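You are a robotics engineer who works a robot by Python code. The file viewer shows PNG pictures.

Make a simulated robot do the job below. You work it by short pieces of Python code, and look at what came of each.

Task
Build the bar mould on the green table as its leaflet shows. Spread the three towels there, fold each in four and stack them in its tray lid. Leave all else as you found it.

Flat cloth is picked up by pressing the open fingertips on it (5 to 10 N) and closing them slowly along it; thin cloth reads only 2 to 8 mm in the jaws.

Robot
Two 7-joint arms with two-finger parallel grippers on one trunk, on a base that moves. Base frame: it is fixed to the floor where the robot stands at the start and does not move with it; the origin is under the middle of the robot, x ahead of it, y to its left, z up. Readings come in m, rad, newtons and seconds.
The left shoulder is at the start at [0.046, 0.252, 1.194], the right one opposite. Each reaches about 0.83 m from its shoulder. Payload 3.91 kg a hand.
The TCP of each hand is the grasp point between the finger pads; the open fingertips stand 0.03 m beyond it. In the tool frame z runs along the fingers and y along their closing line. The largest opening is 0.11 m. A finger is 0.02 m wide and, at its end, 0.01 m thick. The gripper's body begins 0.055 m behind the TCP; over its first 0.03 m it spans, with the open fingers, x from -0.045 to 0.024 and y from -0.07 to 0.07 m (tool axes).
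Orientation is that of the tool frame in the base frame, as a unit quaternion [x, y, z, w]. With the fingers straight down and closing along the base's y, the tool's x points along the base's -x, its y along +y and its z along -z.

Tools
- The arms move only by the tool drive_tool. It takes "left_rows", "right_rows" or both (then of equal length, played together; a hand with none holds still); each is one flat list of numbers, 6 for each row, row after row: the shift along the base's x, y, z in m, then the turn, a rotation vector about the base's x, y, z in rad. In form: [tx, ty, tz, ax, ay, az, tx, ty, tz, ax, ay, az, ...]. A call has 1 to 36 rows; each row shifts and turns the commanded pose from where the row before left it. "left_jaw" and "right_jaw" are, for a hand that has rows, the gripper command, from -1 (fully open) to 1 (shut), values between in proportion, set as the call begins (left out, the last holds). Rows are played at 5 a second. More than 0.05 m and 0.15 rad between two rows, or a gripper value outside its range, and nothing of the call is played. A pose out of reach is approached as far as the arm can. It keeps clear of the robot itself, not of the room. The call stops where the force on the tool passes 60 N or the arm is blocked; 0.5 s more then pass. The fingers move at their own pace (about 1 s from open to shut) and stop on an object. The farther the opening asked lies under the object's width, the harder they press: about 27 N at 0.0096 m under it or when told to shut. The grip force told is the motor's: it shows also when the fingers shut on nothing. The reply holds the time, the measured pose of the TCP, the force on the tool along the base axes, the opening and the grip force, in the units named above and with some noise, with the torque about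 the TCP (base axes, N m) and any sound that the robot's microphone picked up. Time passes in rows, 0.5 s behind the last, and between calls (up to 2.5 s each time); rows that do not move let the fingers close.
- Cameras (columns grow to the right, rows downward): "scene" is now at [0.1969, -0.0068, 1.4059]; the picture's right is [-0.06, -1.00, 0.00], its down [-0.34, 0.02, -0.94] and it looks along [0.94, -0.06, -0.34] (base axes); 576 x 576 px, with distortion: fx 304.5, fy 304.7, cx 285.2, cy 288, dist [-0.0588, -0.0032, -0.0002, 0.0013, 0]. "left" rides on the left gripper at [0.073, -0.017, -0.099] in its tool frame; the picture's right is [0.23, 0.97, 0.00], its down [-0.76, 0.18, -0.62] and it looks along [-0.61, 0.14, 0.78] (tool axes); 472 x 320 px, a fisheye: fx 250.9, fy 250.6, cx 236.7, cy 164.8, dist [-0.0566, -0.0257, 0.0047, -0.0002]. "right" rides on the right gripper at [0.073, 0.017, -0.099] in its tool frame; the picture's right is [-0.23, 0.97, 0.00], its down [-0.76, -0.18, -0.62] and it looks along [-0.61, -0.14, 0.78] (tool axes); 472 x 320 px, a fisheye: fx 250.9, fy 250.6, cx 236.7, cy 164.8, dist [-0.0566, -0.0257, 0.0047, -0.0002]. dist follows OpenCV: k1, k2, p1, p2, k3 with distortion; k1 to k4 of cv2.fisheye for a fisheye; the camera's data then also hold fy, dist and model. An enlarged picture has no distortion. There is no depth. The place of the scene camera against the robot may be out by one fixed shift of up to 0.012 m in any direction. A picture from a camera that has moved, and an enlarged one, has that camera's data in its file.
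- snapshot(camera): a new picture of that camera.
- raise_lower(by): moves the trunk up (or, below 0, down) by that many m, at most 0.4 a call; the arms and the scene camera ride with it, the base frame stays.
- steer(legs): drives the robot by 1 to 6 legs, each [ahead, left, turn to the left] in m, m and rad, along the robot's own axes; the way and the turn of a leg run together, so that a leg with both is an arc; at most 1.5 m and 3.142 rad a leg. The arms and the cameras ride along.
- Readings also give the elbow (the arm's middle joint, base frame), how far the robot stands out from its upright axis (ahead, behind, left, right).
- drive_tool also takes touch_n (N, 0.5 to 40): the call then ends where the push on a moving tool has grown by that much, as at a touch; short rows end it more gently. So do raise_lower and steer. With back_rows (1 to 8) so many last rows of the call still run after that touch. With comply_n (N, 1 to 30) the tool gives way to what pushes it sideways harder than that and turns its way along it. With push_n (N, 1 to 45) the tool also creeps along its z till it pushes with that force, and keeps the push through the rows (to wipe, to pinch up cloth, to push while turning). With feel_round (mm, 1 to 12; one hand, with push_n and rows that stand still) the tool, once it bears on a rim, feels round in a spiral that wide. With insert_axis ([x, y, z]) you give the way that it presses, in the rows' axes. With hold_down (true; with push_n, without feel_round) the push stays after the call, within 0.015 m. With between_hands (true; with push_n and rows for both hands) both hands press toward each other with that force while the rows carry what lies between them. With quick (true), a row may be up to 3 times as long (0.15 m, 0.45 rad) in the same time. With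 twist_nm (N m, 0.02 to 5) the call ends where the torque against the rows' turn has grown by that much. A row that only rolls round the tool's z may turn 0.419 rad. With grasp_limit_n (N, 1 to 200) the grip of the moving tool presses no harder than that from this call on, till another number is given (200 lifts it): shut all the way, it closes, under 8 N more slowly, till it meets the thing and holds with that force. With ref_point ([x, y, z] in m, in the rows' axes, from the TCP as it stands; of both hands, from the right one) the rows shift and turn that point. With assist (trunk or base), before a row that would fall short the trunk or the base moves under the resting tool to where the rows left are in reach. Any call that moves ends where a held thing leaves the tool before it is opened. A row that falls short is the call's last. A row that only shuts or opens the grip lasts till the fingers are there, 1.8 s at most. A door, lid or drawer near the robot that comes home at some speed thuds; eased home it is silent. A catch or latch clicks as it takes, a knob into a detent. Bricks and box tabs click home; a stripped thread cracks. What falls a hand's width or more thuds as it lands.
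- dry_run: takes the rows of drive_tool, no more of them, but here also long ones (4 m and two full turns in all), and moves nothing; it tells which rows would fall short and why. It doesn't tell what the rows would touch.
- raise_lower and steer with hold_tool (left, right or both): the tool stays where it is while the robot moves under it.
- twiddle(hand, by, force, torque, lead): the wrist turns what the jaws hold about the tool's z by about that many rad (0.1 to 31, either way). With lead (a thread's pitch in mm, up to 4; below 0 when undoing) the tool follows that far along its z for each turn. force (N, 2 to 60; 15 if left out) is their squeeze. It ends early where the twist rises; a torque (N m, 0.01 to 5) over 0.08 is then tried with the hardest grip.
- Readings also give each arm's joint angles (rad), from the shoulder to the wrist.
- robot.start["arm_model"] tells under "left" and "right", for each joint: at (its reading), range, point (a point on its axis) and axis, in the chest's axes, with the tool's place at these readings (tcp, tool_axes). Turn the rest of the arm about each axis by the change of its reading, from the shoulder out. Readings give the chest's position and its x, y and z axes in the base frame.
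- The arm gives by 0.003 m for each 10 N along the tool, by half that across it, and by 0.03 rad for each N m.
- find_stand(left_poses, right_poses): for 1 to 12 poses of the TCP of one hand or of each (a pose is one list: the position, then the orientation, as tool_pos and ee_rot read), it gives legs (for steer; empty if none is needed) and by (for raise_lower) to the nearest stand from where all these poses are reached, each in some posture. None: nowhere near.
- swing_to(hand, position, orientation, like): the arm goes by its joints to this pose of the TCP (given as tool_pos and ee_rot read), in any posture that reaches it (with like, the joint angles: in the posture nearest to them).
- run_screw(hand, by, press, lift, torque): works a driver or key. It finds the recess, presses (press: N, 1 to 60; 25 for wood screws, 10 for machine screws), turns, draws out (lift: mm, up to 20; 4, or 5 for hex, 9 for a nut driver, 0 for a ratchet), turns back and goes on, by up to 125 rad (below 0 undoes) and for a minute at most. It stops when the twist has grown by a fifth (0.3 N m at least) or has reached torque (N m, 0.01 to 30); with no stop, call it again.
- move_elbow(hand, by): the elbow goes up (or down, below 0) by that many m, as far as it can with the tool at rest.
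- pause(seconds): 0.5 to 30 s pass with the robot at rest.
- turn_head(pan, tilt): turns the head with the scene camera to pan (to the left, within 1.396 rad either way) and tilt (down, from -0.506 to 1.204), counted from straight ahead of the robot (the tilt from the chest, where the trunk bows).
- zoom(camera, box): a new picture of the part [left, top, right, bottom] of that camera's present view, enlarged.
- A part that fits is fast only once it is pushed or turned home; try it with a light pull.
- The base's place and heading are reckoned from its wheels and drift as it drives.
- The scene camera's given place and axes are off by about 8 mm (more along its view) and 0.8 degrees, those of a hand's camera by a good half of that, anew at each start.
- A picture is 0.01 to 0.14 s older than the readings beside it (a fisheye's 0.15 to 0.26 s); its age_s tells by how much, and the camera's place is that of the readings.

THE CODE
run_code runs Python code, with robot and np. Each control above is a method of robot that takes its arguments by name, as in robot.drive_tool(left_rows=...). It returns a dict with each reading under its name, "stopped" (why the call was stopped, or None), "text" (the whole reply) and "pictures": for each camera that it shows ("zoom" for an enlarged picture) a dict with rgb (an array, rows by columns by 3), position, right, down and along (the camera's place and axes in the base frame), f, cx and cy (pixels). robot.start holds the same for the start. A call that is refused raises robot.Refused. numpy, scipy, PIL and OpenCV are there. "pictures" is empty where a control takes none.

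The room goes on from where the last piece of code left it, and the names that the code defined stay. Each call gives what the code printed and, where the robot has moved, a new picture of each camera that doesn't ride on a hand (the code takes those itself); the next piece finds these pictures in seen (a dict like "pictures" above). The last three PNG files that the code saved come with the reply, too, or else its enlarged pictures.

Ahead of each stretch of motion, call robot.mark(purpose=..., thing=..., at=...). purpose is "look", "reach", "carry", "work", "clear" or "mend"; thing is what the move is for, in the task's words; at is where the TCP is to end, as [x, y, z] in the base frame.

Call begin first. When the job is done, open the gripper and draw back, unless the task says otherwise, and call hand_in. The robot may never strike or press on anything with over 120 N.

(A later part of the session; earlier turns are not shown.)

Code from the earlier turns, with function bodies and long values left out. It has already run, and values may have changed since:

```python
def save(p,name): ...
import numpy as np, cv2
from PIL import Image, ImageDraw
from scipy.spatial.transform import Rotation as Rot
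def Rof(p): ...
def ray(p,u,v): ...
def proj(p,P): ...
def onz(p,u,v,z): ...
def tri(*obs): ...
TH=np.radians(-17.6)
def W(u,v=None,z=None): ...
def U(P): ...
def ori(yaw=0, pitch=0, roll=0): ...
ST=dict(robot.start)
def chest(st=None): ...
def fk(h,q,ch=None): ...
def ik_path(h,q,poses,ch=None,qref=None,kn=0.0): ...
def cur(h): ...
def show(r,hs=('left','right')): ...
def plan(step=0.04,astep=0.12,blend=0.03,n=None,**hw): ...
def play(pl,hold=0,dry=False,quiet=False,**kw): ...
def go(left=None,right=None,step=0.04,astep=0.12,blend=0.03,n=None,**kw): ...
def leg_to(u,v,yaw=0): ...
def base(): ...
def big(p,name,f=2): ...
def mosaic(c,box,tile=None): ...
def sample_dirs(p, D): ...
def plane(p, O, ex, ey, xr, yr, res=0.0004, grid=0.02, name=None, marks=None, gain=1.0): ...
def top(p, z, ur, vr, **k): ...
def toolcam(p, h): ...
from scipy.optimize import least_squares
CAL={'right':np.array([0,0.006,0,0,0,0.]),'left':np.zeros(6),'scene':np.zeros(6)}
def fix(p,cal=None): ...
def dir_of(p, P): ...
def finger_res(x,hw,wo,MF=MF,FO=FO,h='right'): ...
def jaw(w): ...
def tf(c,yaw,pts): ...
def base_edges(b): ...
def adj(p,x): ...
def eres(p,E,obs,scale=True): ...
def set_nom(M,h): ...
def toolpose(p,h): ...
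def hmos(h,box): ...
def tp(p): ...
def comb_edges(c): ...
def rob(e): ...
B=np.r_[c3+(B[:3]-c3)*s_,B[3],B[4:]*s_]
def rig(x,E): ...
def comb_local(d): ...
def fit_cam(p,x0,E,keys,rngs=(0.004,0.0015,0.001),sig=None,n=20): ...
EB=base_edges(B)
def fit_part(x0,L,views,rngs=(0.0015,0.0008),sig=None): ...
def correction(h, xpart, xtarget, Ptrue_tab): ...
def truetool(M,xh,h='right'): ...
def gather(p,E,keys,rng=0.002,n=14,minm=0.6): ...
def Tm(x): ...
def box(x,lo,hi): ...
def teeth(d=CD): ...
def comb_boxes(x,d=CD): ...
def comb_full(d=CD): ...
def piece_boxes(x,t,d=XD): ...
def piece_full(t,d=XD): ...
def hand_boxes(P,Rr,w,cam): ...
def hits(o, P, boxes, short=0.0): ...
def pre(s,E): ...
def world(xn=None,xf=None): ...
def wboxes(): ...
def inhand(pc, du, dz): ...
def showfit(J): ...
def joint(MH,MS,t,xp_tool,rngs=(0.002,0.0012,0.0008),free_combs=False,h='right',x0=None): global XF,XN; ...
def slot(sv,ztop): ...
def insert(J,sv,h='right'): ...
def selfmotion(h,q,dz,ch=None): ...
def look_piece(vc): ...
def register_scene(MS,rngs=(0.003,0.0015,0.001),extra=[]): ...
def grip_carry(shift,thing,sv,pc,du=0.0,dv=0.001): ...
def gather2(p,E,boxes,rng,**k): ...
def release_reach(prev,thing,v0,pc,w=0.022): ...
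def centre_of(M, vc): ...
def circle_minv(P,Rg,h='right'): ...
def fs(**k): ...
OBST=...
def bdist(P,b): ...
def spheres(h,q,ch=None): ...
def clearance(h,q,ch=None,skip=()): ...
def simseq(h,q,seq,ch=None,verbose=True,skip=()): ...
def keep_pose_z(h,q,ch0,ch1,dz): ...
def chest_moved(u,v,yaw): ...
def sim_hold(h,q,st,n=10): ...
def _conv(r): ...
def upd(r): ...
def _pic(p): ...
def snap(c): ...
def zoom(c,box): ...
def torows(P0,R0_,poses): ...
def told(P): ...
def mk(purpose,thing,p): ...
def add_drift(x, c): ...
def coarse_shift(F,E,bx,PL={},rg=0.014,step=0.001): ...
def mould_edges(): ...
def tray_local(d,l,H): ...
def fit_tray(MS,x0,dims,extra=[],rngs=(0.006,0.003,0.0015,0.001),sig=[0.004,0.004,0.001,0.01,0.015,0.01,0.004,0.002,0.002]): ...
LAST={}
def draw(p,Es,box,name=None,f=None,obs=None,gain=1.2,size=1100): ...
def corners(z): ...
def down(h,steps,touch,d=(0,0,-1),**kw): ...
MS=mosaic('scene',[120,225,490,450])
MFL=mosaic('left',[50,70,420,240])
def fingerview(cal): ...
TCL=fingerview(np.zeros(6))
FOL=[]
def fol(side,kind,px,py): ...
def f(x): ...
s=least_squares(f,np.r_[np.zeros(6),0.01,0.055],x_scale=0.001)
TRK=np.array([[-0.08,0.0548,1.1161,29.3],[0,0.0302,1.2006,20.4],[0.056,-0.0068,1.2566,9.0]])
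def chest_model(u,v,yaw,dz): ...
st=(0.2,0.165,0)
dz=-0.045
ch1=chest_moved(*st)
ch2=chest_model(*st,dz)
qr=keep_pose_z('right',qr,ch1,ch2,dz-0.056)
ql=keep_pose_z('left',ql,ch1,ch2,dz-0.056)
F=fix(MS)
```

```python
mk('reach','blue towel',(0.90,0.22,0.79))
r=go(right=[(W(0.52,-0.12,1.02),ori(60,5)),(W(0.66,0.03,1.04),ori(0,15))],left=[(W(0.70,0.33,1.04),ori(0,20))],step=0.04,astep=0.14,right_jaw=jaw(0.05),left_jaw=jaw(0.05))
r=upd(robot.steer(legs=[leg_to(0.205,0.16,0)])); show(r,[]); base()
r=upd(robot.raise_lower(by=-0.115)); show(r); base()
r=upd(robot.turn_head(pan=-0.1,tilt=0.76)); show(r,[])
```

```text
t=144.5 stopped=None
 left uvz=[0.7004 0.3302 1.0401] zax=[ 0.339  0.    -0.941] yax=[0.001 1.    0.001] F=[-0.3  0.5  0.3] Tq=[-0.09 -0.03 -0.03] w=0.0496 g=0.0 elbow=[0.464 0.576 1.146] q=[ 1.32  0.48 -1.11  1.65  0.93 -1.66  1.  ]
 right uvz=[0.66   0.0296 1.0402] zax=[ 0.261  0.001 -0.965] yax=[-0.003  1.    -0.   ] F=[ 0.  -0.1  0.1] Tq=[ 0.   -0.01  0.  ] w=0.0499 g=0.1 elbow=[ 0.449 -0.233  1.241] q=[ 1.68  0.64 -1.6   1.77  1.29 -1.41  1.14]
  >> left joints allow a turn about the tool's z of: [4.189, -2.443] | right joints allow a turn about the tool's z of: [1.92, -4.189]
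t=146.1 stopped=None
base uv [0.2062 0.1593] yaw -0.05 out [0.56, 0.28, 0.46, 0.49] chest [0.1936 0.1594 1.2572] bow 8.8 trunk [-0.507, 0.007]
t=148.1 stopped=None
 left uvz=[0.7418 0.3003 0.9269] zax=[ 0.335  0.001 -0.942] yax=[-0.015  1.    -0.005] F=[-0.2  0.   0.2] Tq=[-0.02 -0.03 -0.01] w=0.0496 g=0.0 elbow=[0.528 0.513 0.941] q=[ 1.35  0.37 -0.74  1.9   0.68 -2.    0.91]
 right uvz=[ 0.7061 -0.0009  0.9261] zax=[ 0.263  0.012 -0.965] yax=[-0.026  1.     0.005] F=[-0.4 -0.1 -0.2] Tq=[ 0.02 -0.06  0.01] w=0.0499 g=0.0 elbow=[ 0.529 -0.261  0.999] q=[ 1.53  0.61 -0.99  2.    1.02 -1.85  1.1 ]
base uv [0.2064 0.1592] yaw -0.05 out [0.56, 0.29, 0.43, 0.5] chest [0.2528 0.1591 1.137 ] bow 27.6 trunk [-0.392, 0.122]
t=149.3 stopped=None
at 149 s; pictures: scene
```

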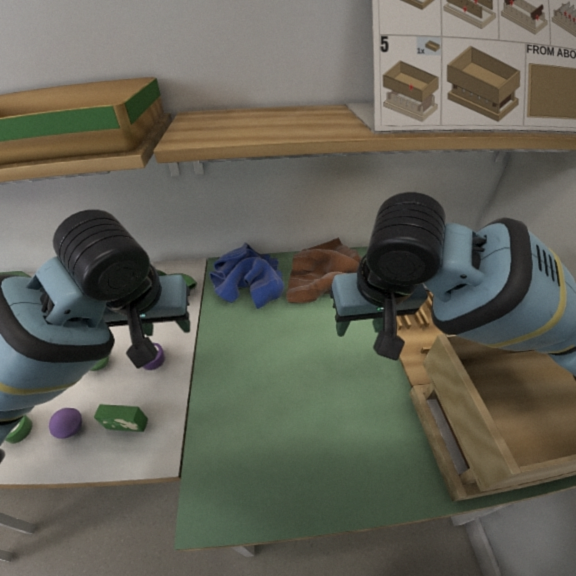

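```python
print(clearance('right',ST['right_joint angles']))
r=upd(robot.move_elbow(hand='right',by=0.15)); show(r,['right'])
r=upd(robot.move_elbow(hand='left',by=0.15)); show(r,['left'])
MS=mosaic('scene',[170,225,576,560])
F=fix(MS)
zt3=fit_tray(MS,[0.5716,-0.2584,0.8455,0,0,-0.002],[0.0955,0.1542,0.0773],extra=hand_boxes(*cur('right'),0.05,'scene'),rngs=(0.006,0.003,0.0015),sig=[0.004,0.004,0.003,0.003,0.003,0.01,0.0003,0.0003,0.0003])
```

```text
(-0.002, 'elbow', 'mould')
t=151.1 stopped=None
 right uvz=[ 0.7061 -0.0008  0.9248] zax=[ 0.256  0.006 -0.967] yax=[-0.022  1.     0.001] F=[-0.3  0.1 -0.3] Tq=[-0.01 -0.06  0.  ] w=0.0499 g=0.1 elbow=[ 0.543 -0.286  1.148] q=[ 2.14  0.7  -1.74  2.    1.33 -1.36  1.31]
t=152.9 stopped=None
 left uvz=[0.7417 0.3008 0.9254] zax=[ 0.338  0.005 -0.941] yax=[-0.014  1.     0.   ] F=[-0.5  0.5  0. ] Tq=[-0.07 -0.07 -0.02] w=0.0496 g=0.1 elbow=[0.554 0.583 1.093] q=[ 1.92  0.63 -1.48  1.89  1.14 -1.51  1.27]
tray [ 0.5705 -0.2617  0.8475  0.0014  0.0008 -0.0021  0.0954  0.1542  0.0775] cam [ 0.4736  0.5549 -0.1891  1.1369 -0.843   0.9427] 64 7 5.533780643540458e-05
at 153 s; pictures: scene, o1.png
```

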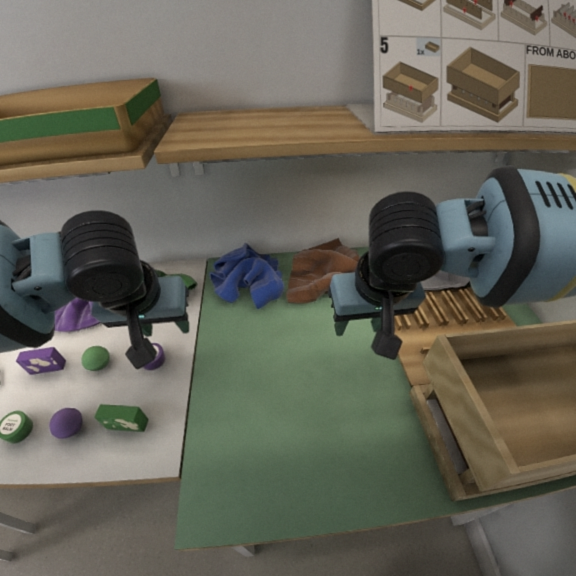

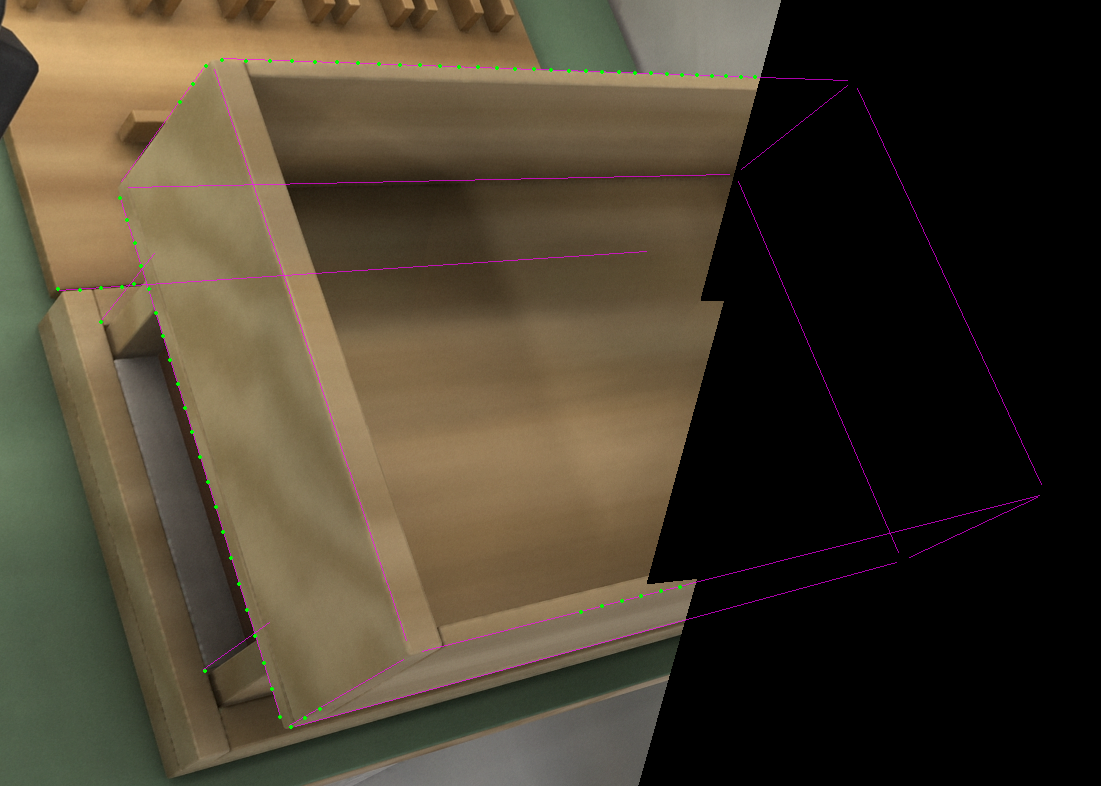

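```python
TRAY=np.array([0.5716,-0.2584,0.8455,0,0,-0.002]); TRD=(0.0954,0.1542,0.0773)
TB=[box(TRAY,(-TRD[0],-TRD[1],0),(TRD[0],TRD[1],TRD[2]))]
def reg2(MS,rngs=(0.006,0.003,0.0015),sig=[0.003]*3+[0.003]*3):
    F=fix(MS); x=np.zeros(6); bl=lambda a,b:tf(B[:3],B[3],[a,b])
    E={**pre('T',rig(TRAY,tray_local(*TRD))),**world(),'pl':EB['pl']}; bx=wboxes()+TB
    for h in ('left','right'): bx=bx+hand_boxes(*cur(h),ST[h+'_gripper_width'],'scene')
    for rg in rngs:
        ob=gather2(adj(F,x),E,bx,rg)
        x=least_squares(lambda z:np.r_[rob(eres(adj(F,z),E,ob)/0.0004),z/np.array(sig)],x,x_scale=0.001).x
    G=adj(F,x); print('scene shift',(x*1000).round(1),len(ob),np.median(np.abs(eres(G,E,ob))).round(5))
    Rm=Rof(MS); CAL['scene']=np.r_[Rm.T@(G['position']-MS['position']),Rm.T@Rot.from_matrix(Rof(G)@Rm.T).as_rotvec()]
    return G
G=reg2(MS); print(CAL['scene']*1000,U(G['position']))
ML=hmos('left',[60,0,330,220]); MR=hmos('right',[200,0,460,220])
ims=[top(p,0.762,(0.84,1.12),(-0.14,0.32),res=0.0005,grid=0.02,gain=1.4) for p in (G,fix(ML),fix(MR))]
for i,I in enumerate(ims): I.save('o%d.png'%(i+1))
```

```text
scene shift [ 1.1  4.  -2.4  0.9 -1.3  1.4] 73 5e-05
[ 6.4911  5.7581  2.6489 -5.0115 -9.4901  9.6972] [0.4177 0.1429 1.285 ]
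at 153 s; pictures: o1.png, o2.png, o3.png
```

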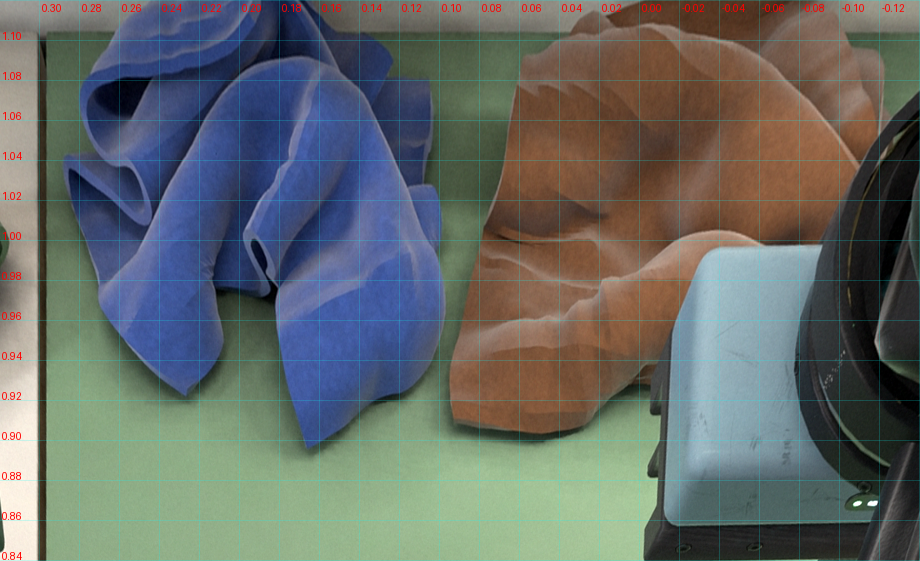

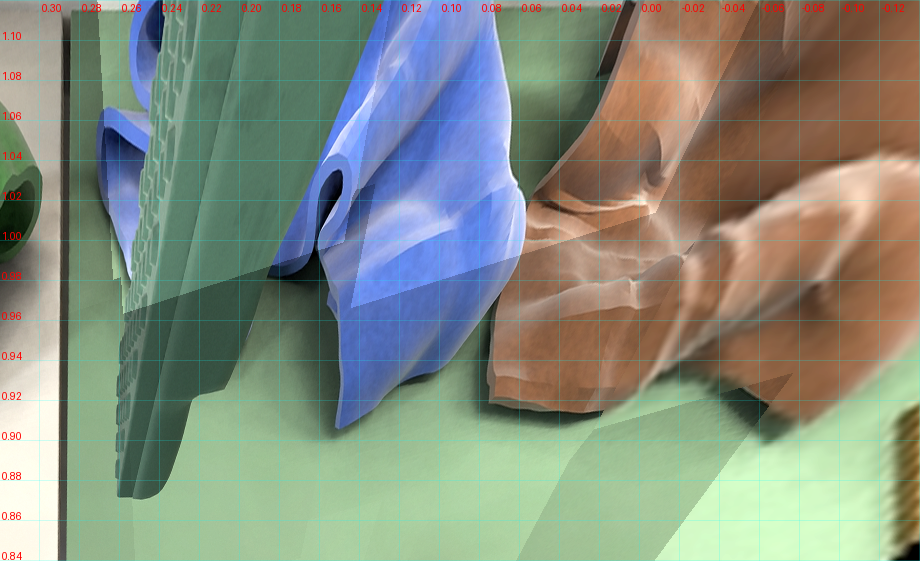

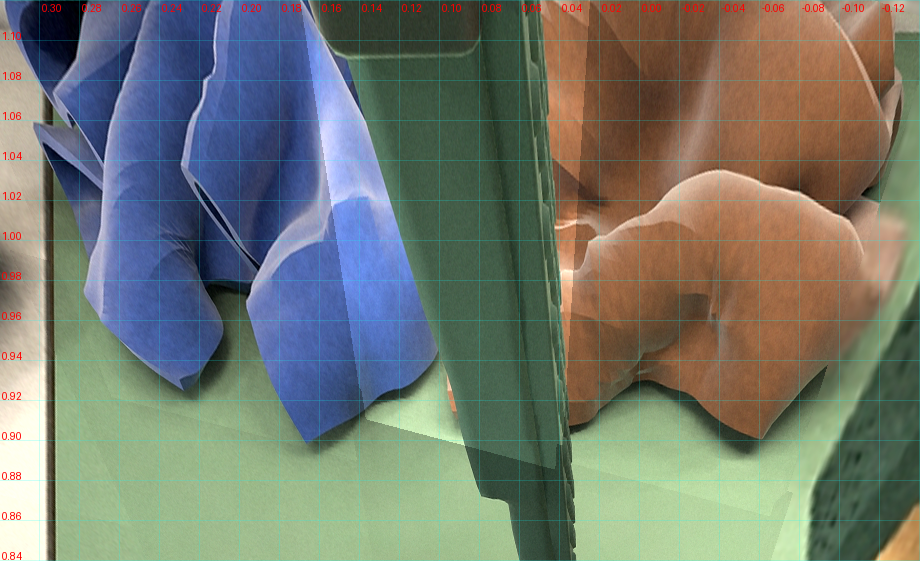

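```python
Rg=ori(-8,35)
simseq('left',ST['left_joint angles'],[('hover',(0.905,0.228,0.835),Rg),('grip',(0.935,0.225,0.79),Rg),('back',(0.72,0.25,0.83),ori(-30,20))])
mk('reach','left near corner of the blue towel',(0.932,0.228,0.79))
r=go(left=[(W(0.905,0.228,0.835),Rg)],step=0.035,left_jaw=jaw(0.06),hold=2)
ML=hmos('left',[90,20,380,230]); big(ML,'r.png')
P,Rr=ML['tool']['left']
top(fix(ML),0.768,(0.86,1.04),(0.12,0.32),res=0.00025,grid=0.01,gain=1.4,name='o1.png',marks=[U(P+Rr.apply([0,s*0.03,0.03])) for s in (-1,1)])
```

```text
hover     [ 1.79  0.25 -1.56  1.15  0.87 -1.01  0.95] elb [0.59 0.46 1.04] err 0.000 marg 0.53 (0.043, 'body', 'table2')
grip      [ 1.73  0.11 -1.56  0.82  0.91 -0.86  0.8 ] elb [0.59 0.42 1.02] err 0.000 marg 0.51 (0.004, 'body', 'table2')
back      [ 1.79  0.58 -1.62  1.86  1.05 -1.21  0.84] elb [0.55 0.57 1.05] err 0.000 marg 0.58 (0.006, 'body', 'table2')
t=154.7 stopped=None
 left uvz=[0.9045 0.2275 0.8352] zax=[ 0.568 -0.081 -0.819] yax=[ 0.141  0.99  -0.   ] F=[-1.2  0.7  0.5] Tq=[-0.09 -0.09 -0.04] w=0.0598 g=0.1 elbow=[0.589 0.466 1.042] q=[ 1.79  0.25 -1.55  1.16  0.86 -1.02  0.95]
  >> left_mean force: [-0.53, 0.96, 0.21] | right_mean force: [-0.28, 0.21, -0.14] | left joints allow a turn about the tool's z of: [4.189, -2.793]
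at 155 s; pictures: scene, r.png, o1.png
```

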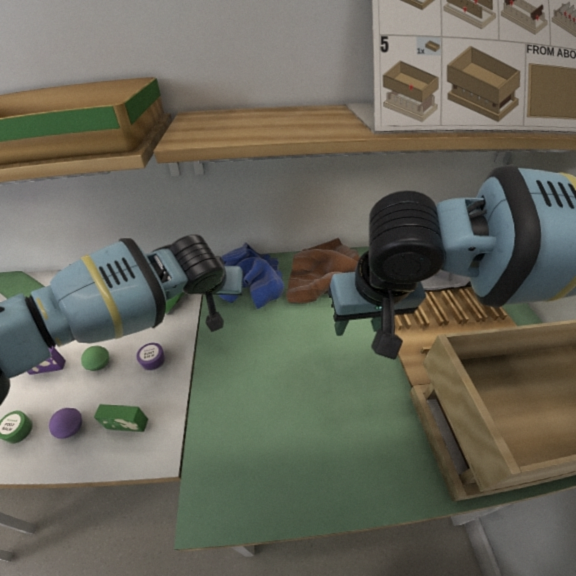

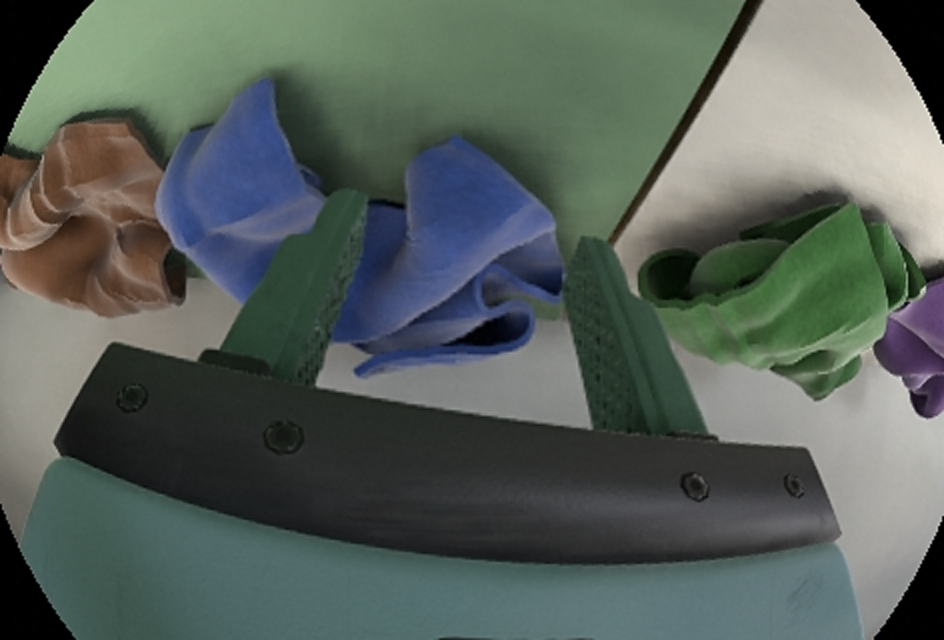

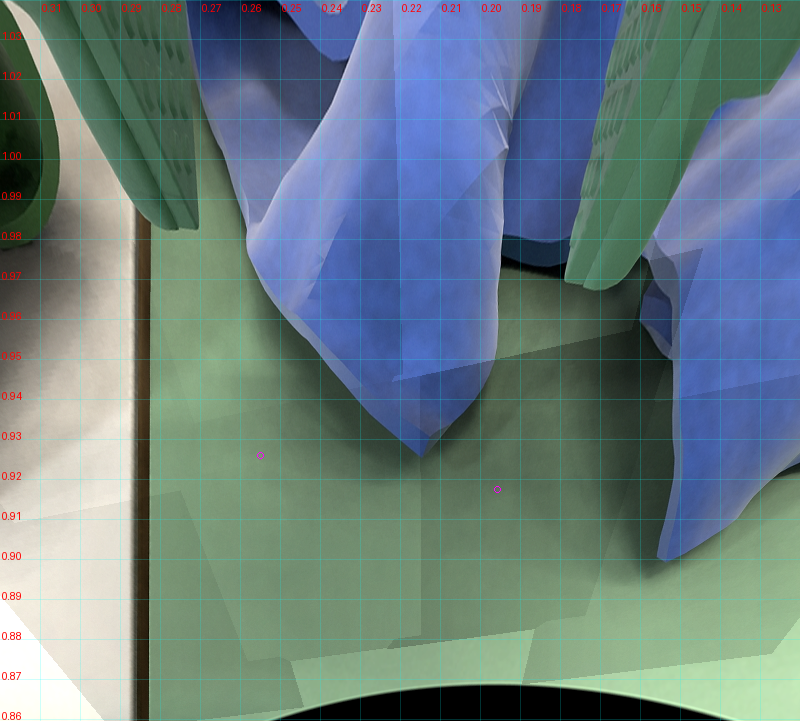

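```python
r=go(left=[(W(0.932,0.2215,0.803),Rg)],step=0.02,quiet=True)
r=down('left',[0.003]*8,4)
ML=hmos('left',[90,20,380,230]); big(ML,'r.png')
```

```text
t=157.3 stopped=stopped in row 5 (left hand): the force on the tool changed by as much as was asked; the commanded pose now lies on the row's line, as far along as the tool got
 left uvz=[0.9325 0.222  0.7943] zax=[ 0.568 -0.08  -0.819] yax=[ 0.139  0.99  -0.001] F=[-0.9  0.6  1.6] Tq=[-0.06 -0.02 -0.02] w=0.0595 g=0.1 elbow=[0.587 0.421 1.022] q=[ 1.73  0.12 -1.54  0.85  0.89 -0.89  0.82]
  >> left joints allow a turn about the tool's z of: [4.014, -2.793] | stopped in row 5 (left hand): the force on the tool changed by as much as was asked; the commanded pose now lies on the row's line, as far along as the tool got
at 157 s; pictures: scene, r.png
```

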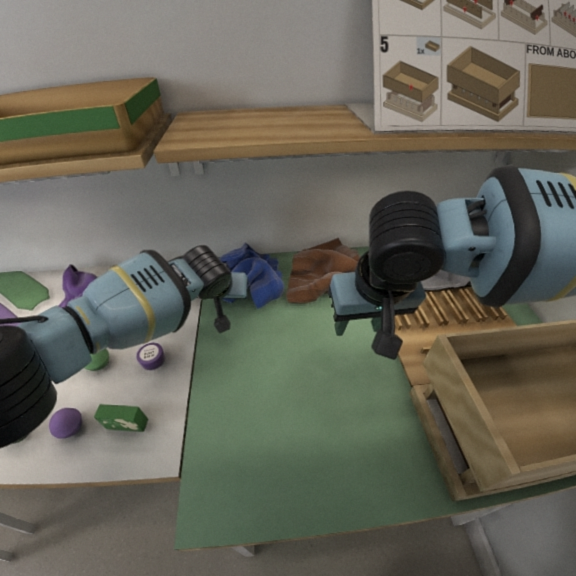

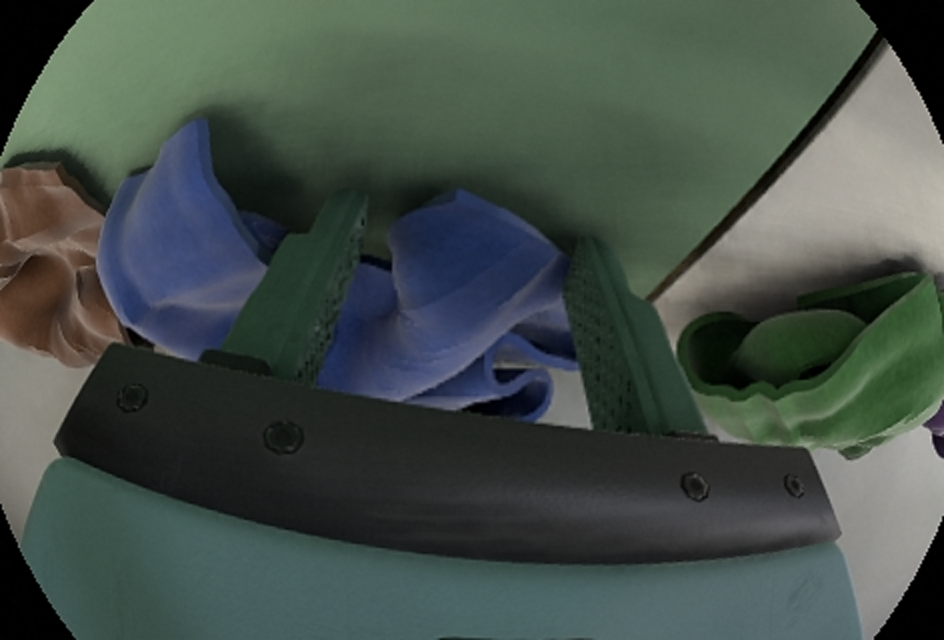

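```python
P,Rr=cur('left')
r=go(left=[(P+W(0,0,-0.0005),Rr)],n=1,hold=4,left_jaw=1)
ML=hmos('left',[130,40,330,230]); big(ML,'r.png')
```

```text
t=160.1 stopped=None
 left uvz=[0.9314 0.2213 0.7942] zax=[ 0.571 -0.086 -0.816] yax=[ 0.143  0.99  -0.005] F=[-0.4 -1.1  2.9] Tq=[-0.16 -0.09 -0.05] w=0.0048 g=27.0 elbow=[0.587 0.422 1.021] q=[ 1.72  0.12 -1.53  0.86  0.88 -0.88  0.82]
  >> left_mean force: [-0.8, -0.81, 2.95] | right_mean force: [-0.36, 0.01, -0.11] | left joints allow a turn about the tool's z of: [4.014, -2.793]
at 161 s; pictures: scene, r.png
```

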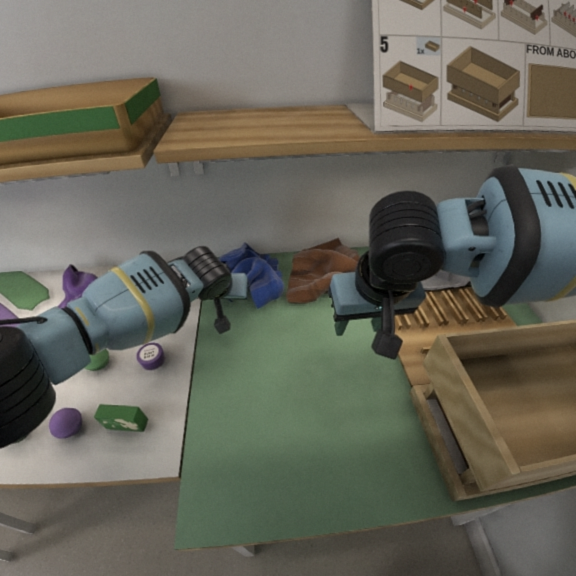

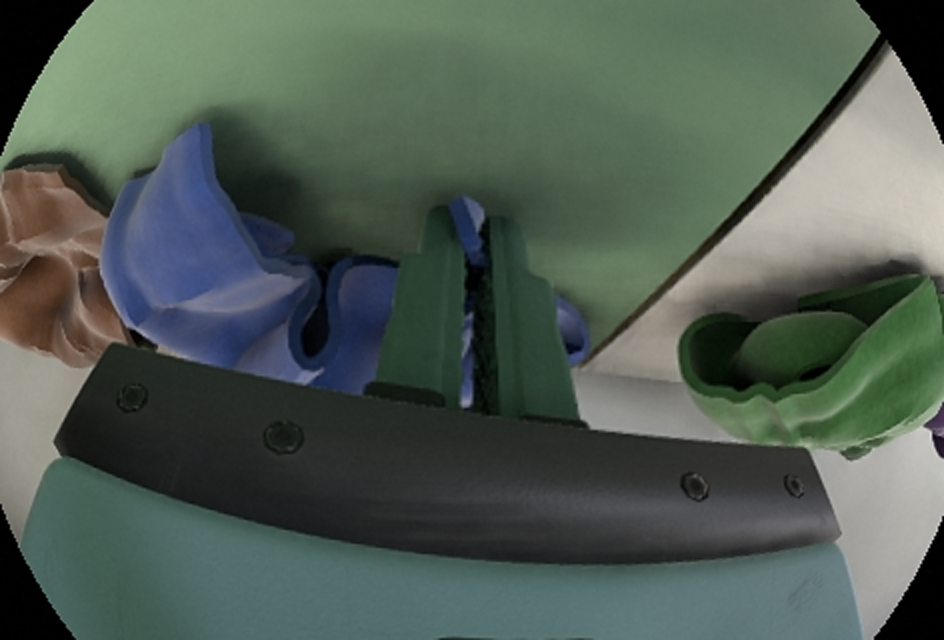

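```python
mk('work','blue towel (spread it)',(0.70,0.24,0.815))
r=go(left=[(W(0.92,0.222,0.812),Rg),(W(0.70,0.24,0.815),ori(-25,25))],step=0.025,blend=0.015,hold=1)
def view(name='o1.png',z=0.765,ur=(0.45,1.12),vr=(-0.14,0.36),res=0.0007,marks=None,box=[150,225,470,560],tile=120):
    M=fix(mosaic('scene',box,tile=tile)); top(M,z,ur,vr,res=res,grid=0.05,gain=1.4,name=name,marks=marks); return M
G=view()
MR=hmos('right',[200,0,460,220]); big(MR,'r.png')
```

```text
t=163.9 stopped=None
 left uvz=[0.7004 0.2404 0.8138] zax=[ 0.384 -0.173 -0.907] yax=[0.418 0.908 0.004] F=[-0.1  0.8  0.3] Tq=[-0.1  -0.02  0.03] w=0.0048 g=27.4 elbow=[0.549 0.568 1.03 ] q=[ 1.72  0.58 -1.63  1.96  0.84 -1.23  1.06]
  >> left joints allow a turn about the tool's z of: [4.712, -3.142]
at 164 s; pictures: scene, o1.png, r.png
```

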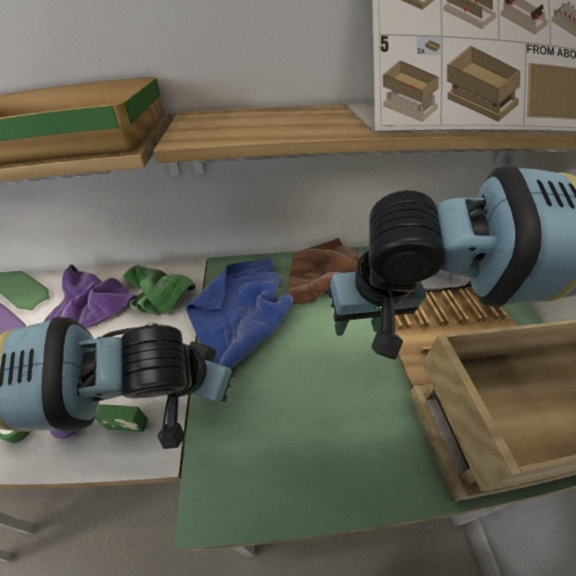

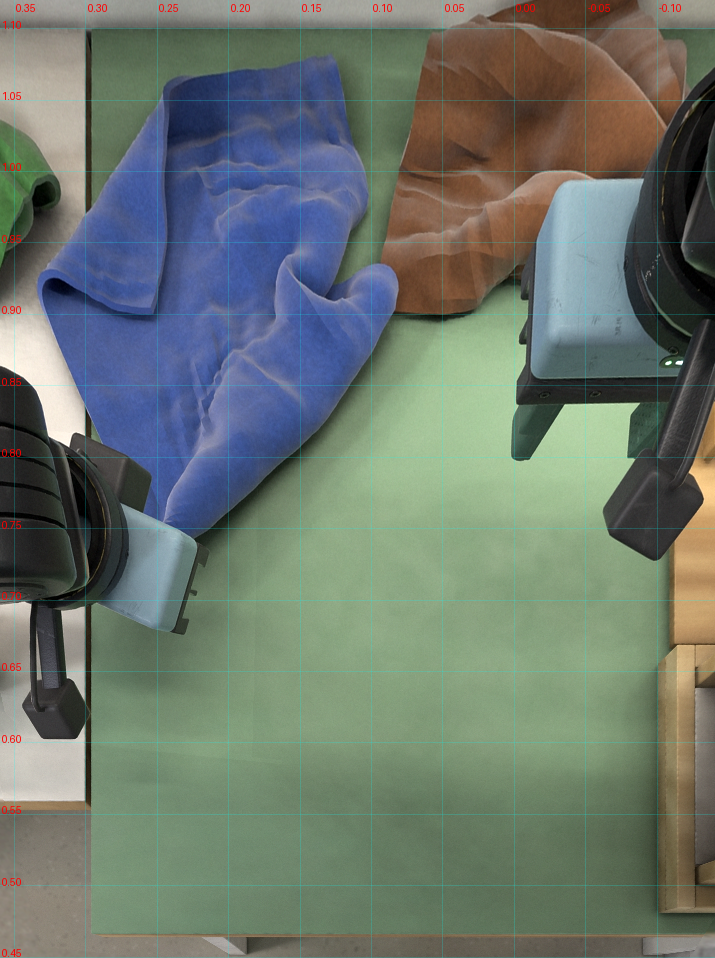

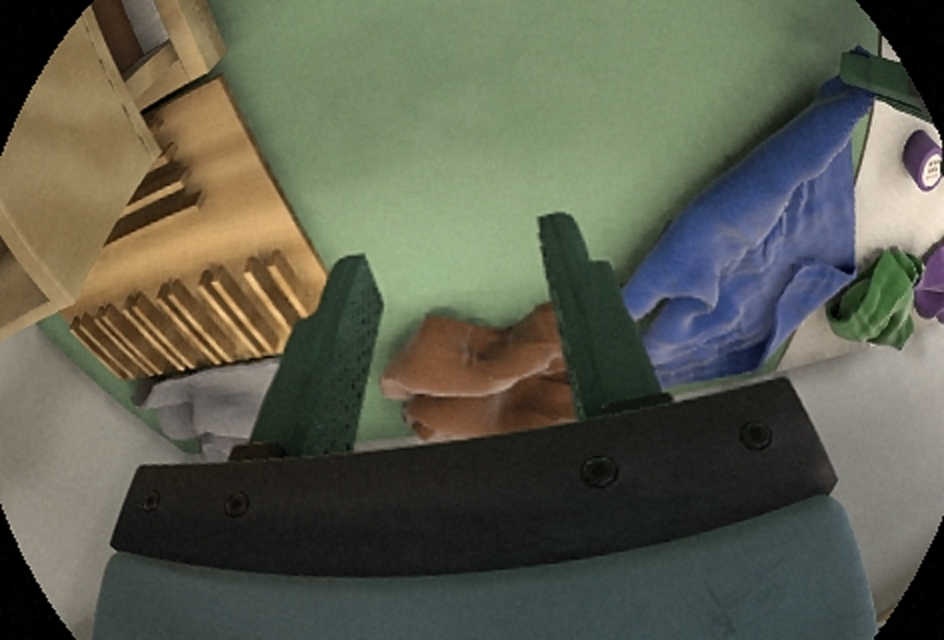

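```python
save(zoom('scene',[225,255,305,335]),'z1.png'); save(zoom('right',[300,110,380,190]),'z2.png')
ML=hmos('left',[30,40,330,230]); big(ML,'r.png')
```

```text
at 164 s; pictures: z1.png, z2.png, r.png
```

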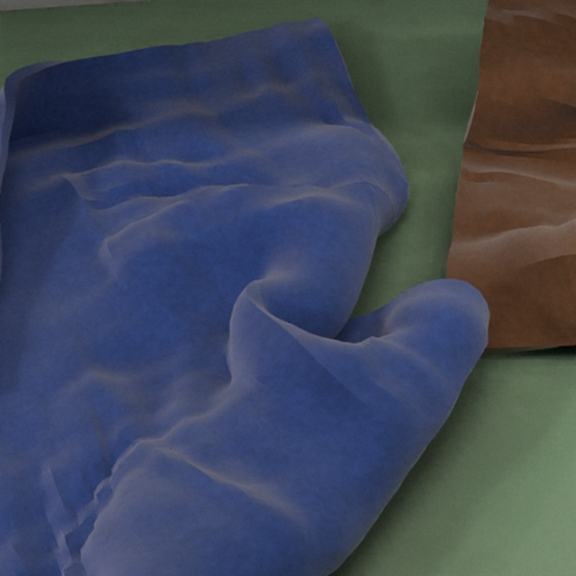

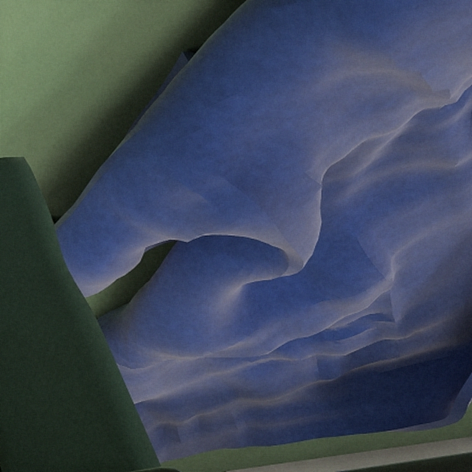

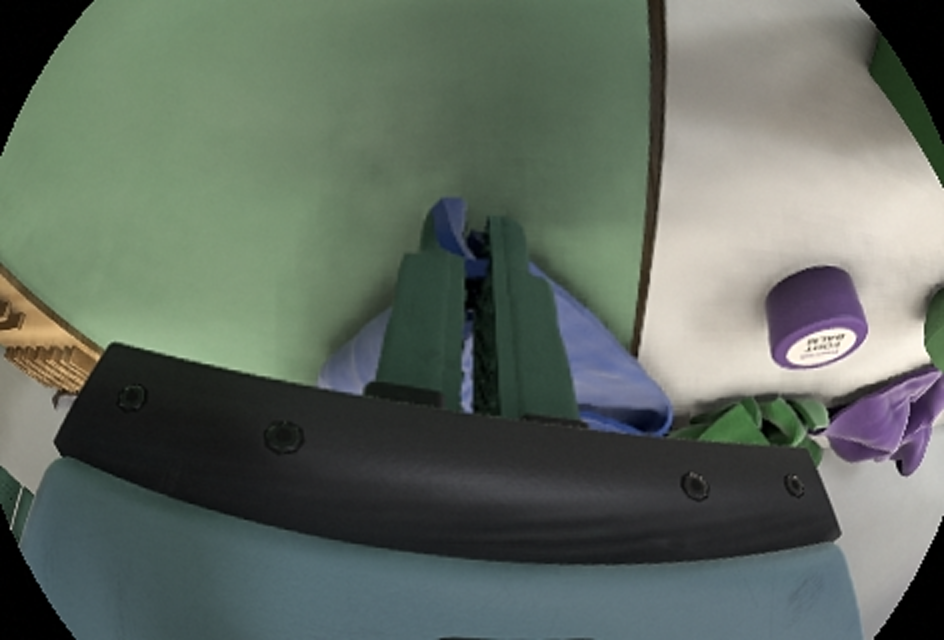

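```python
simseq('left',ST['left_joint angles'],[('drag',(0.545,0.17,0.81),ori(-15,8))])
mk('work','blue towel (spread it)',(0.545,0.17,0.81))
r=go(left=[(W(0.545,0.17,0.81),ori(-15,8))],step=0.025,hold=1)
G=view()
MR=hmos('right',[240,0,460,220]); big(MR,'r.png')
```

```text
drag      [ 1.63  0.3  -1.63  2.12  1.   -1.62  1.55] elb [0.57 0.48 0.99] err 0.000 marg 0.38 (0.027, 'body', 'table2')
t=165.8 stopped=None
 left uvz=[0.5458 0.1703 0.8107] zax=[ 0.135 -0.037 -0.99 ] yax=[ 0.259  0.966 -0.001] F=[-0.1  0.6  0.5] Tq=[-0.09 -0.05 -0.08] w=0.0048 g=27.7 elbow=[0.569 0.482 0.995] q=[ 1.64  0.3  -1.63  2.12  1.   -1.62  1.55]
  >> left joints allow a turn about the tool's z of: [4.887, -1.745]
at 166 s; pictures: scene, o1.png, r.png
```

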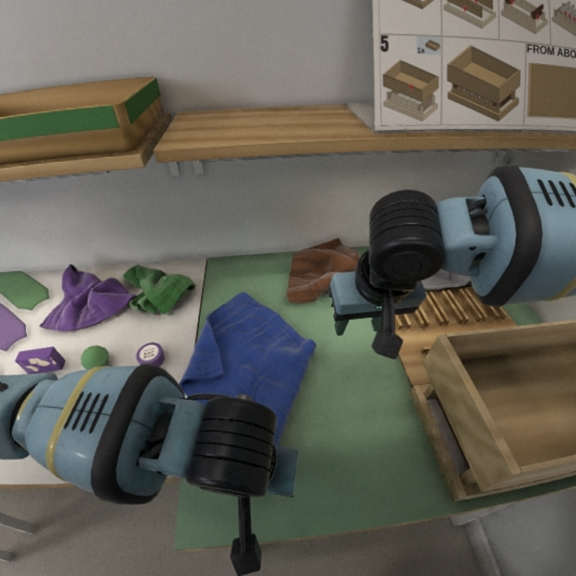

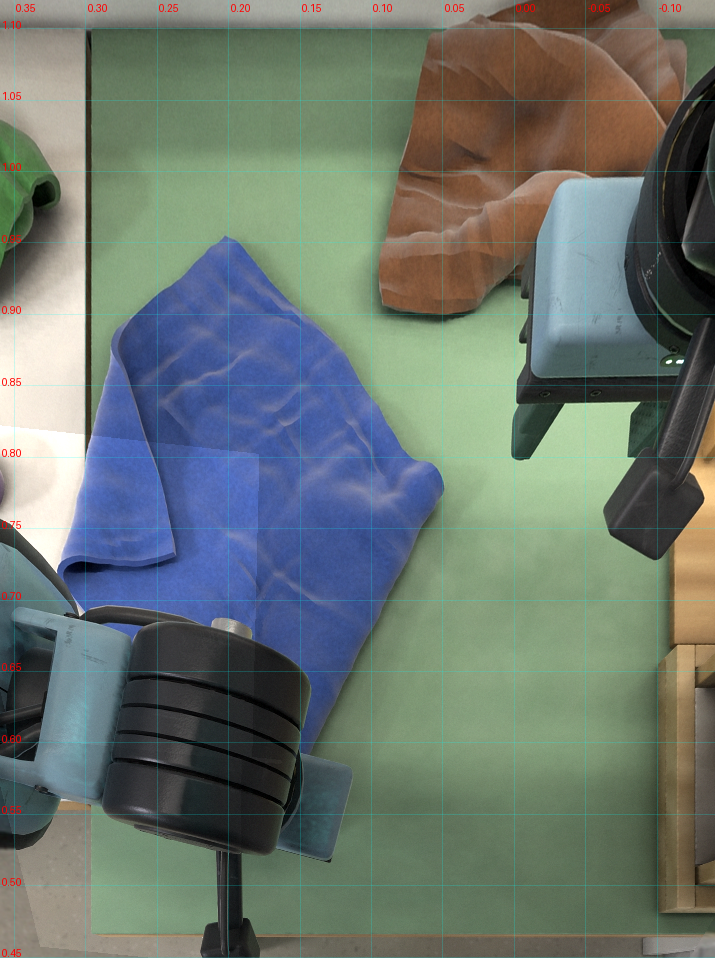

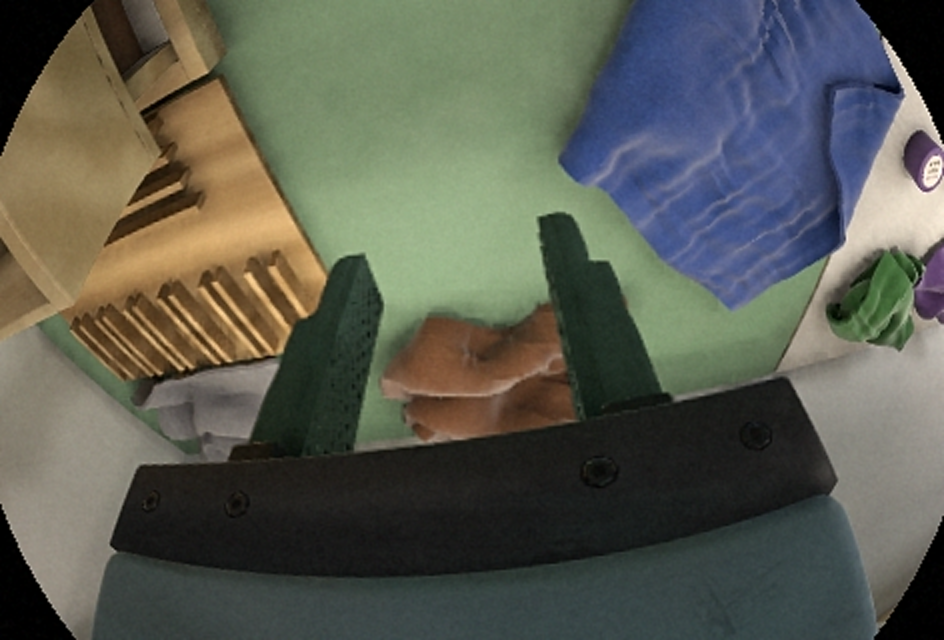

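```python
bx=[(0.70,0.33,0.77),(0.70,0.20,0.77),(0.82,0.2,0.77),(0.82,0.33,0.77)]
draw(G,[],bx,'o1.png',size=800,gain=1.8); draw(fix(MR),[],bx,'o2.png',size=800,gain=1.5)
ML=hmos('left',[230,100,420,230]); draw(fix(ML),[],bx,'o3.png',size=800,gain=1.5)
```

```text
at 166 s; pictures: o1.png, o2.png, o3.png
```

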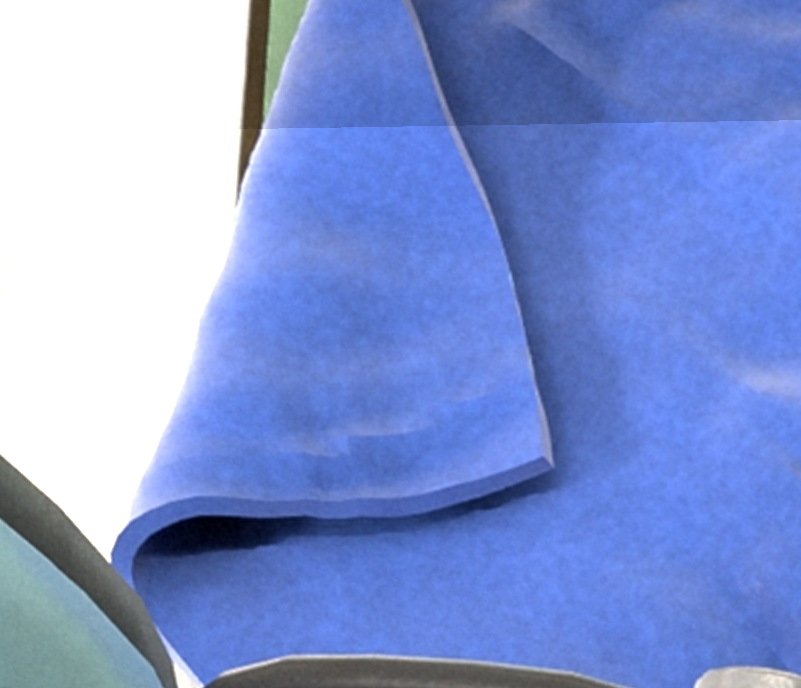

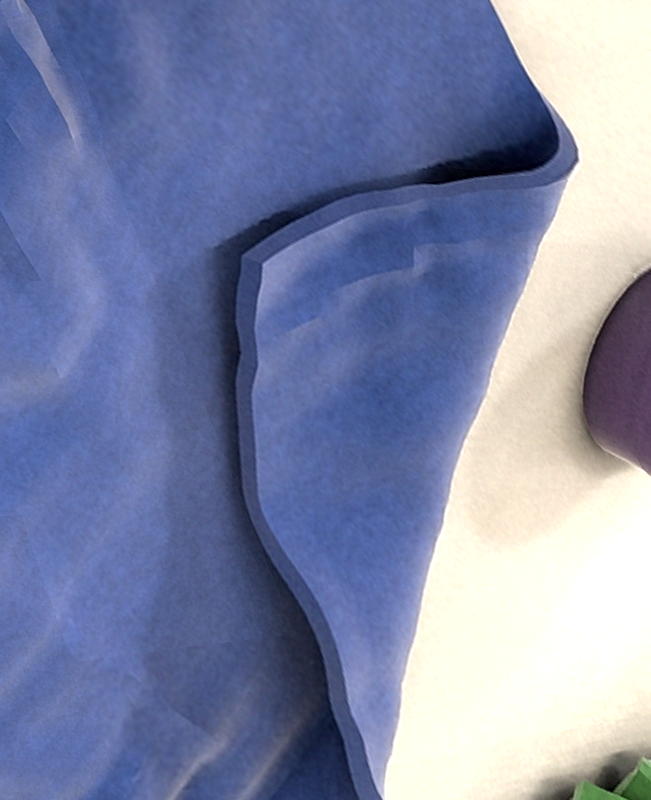

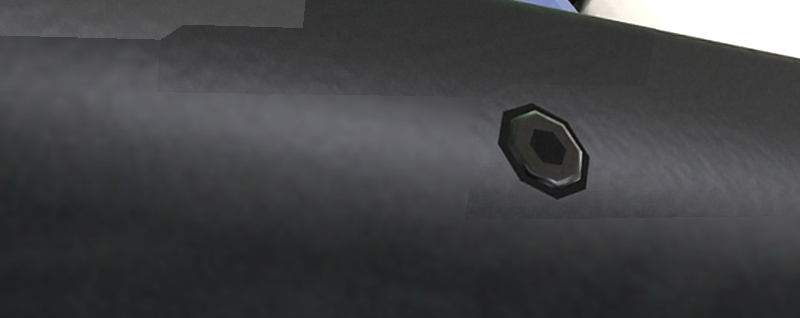

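```python
a,b=LAST['o1.png'],LAST['o2.png']
def T3(*o):
    P,e=tri(*o); return U(P).round(4),e
print('D top',T3((a,543,457),(b,262,263))); print('D bottom',T3((a,553,467),(b,243,255)))
print('loop',T3((a,112,560),(b,578,158)))
def curve_tri(a,ca,b,cb):
    # match points of polyline ca (in a) to polyline cb (in b) by the epipolar constraint
    cb=np.array(cb,float); t=np.linspace(0,len(cb)-1,200); D=np.stack([np.interp(t,np.arange(len(cb)),cb[:,i]) for i in (0,1)],1)
    for p in ca:
        res=[tri((a,*p),(b,*q)) for q in D]; i=int(np.argmin([np.linalg.norm(np.cross(r_[0]-a['position'],ray(a,*p)[1])) for r_ in res])); print(p,U(res[i][0]).round(4),res[i][1])
curve_tri(a,[(480,476),(400,497),(300,499),(180,497)],b,[(262,263),(330,226),(380,207),(470,190),(540,183),(565,172)])
curve_tri(a,[(530,370),(510,280),(480,190),(440,90)],b,[(262,263),(257,360),(252,400),(258,490),(275,535),(315,590),(345,680),(380,790)])
F=fix(MR)
print('C',U(onz(G,*proj(G,W(0.953,0.2,0.765))[0],0.765)))
```

```text
D top (array([0.7293, 0.2375, 0.7732]), [0.0006, 0.0006])
D bottom (array([0.729 , 0.2363, 0.7696]), [0.0004, 0.0004])
loop (array([0.7174, 0.3173, 0.7752]), [0.0034, 0.0034])
(480, 476) [0.7144 0.245  0.7922] [0.0001, 0.0001]
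(400, 497) [0.7223 0.2633 0.7752] [0.0006, 0.0006]
(300, 499) [0.7242 0.2823 0.773 ] [0.0, 0.0]
(180, 497) [0.7224 0.3028 0.7802] [0.0001, 0.0001]
(530, 370) [0.7482 0.2402 0.7722] [0.0001, 0.0001]
(510, 280) [0.7696 0.2445 0.7702] [0.0001, 0.0001]
(480, 190) [0.7884 0.2498 0.7741] [0.0, 0.0]
(440, 90) [0.8053 0.2558 0.7845] [0.0, 0.0]
C [0.953 0.2   0.765]
at 166 s; pictures: none, as the robot has not moved
```

```python
OFF={'left':np.array([-0.003,0.012,-0.002]),'right':np.array([0.,0.,0.])}   # true minus told
def gp(h,p,R,d=0.03):
    # pose of the TCP (told) that puts the point d ahead of it at the true table point p
    return (W(np.array(p,float)-OFF[h])-R.apply([0,0,d]),R)
def tipof(h,d=0.03):
    P,Rr=cur(h); return U(P+Rr.apply([0,0,d]))+OFF[h]
def simw(h,wps,q=None,**k): return simseq(h,ST[h+'_joint angles'] if q is None else q,[('w%d'%i,U(P),R) for i,(P,R) in enumerate(wps)],**k)
def arm_gap(ql,qr):
    A=spheres('left',ql); Bs=spheres('right',qr)
    return min((round(float(np.linalg.norm(a[0]-b[0])-a[1]-b[1]),3),a[2],b[2]) for a in A for b in Bs)
RD_=ori(62,14)
wr=[gp('right',(0.75,0.20,0.84),RD_),gp('right',(0.751,0.263,0.795),RD_)]
qr=simw('right',wr); print(arm_gap(ST['left_joint angles'],qr))
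pl=plan(right=wr,step=0.035); play(pl,dry=True);
```

```text
w0        [ 2.    0.19 -1.72  1.44  1.49 -1.17  0.19] elb [ 0.6  -0.13  1.1 ] err 0.000 marg 0.55 (0.078, 'body', 'mould')
w1        [ 1.91 -0.02 -1.75  1.2   1.46 -1.12  0.17] elb [ 0.6  -0.06  1.08] err 0.000 marg 0.38 (0.044, 'body', 'table2')
(0.04, 'wrist', 'fore')
dry: every row is in reach
at 166 s; pictures: scene
```

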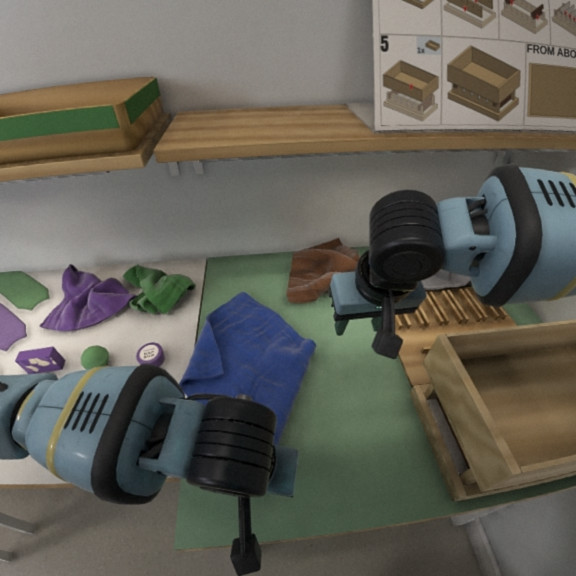

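```python
mk('reach','folded corner of the blue towel',(0.75,0.26,0.80))
wr=[gp('right',(0.75,0.21,0.835),RD_),gp('right',(0.754,0.267,0.787),RD_)]
r=go(right=wr,step=0.035,astep=0.14,right_jaw=jaw(0.032),hold=2)
def handtop(h,z,c,s=0.07,name='o1.png',box=[100,20,380,220]):
    M=hmos(h,box); P,Rr=M['tool'][h]; w=ST[h+'_gripper_width']/2
    mk_=[U(P+Rr.apply([[x,sg*y,0.03] for x,y in ((-0.0096,w),(0.0096,w),(0.0096,w+0.007),(-0.0096,w+0.007),(-0.0096,w))])) for sg in (-1,1)]
    top(fix(M),z,(c[0]-s,c[0]+s),(c[1]-s,c[1]+s),res=s/350,grid=0.01,gain=1.5,name=name,marks=mk_); return M
MR=handtop('right',0.771,(0.75,0.26)); big(MR,'r.png')
```

```text
t=168.6 stopped=None
 right uvz=[0.7512 0.261  0.8153] zax=[ 0.111  0.214 -0.97 ] yax=[-0.883  0.469  0.002] F=[-0.1 -0.1 -0.1] Tq=[ 0.01 -0.01  0.  ] w=0.0320 g=0.1 elbow=[ 0.596 -0.049  1.068] q=[ 1.88 -0.04 -1.74  1.14  1.45 -1.11  0.14]
  >> left_mean force: [-0.05, 0.36, 0.44] | right_mean force: [0.03, 0.06, -0.29] | right joints allow a turn about the tool's z of: [3.316, -3.142]
at 169 s; pictures: scene, o1.png, r.png
```

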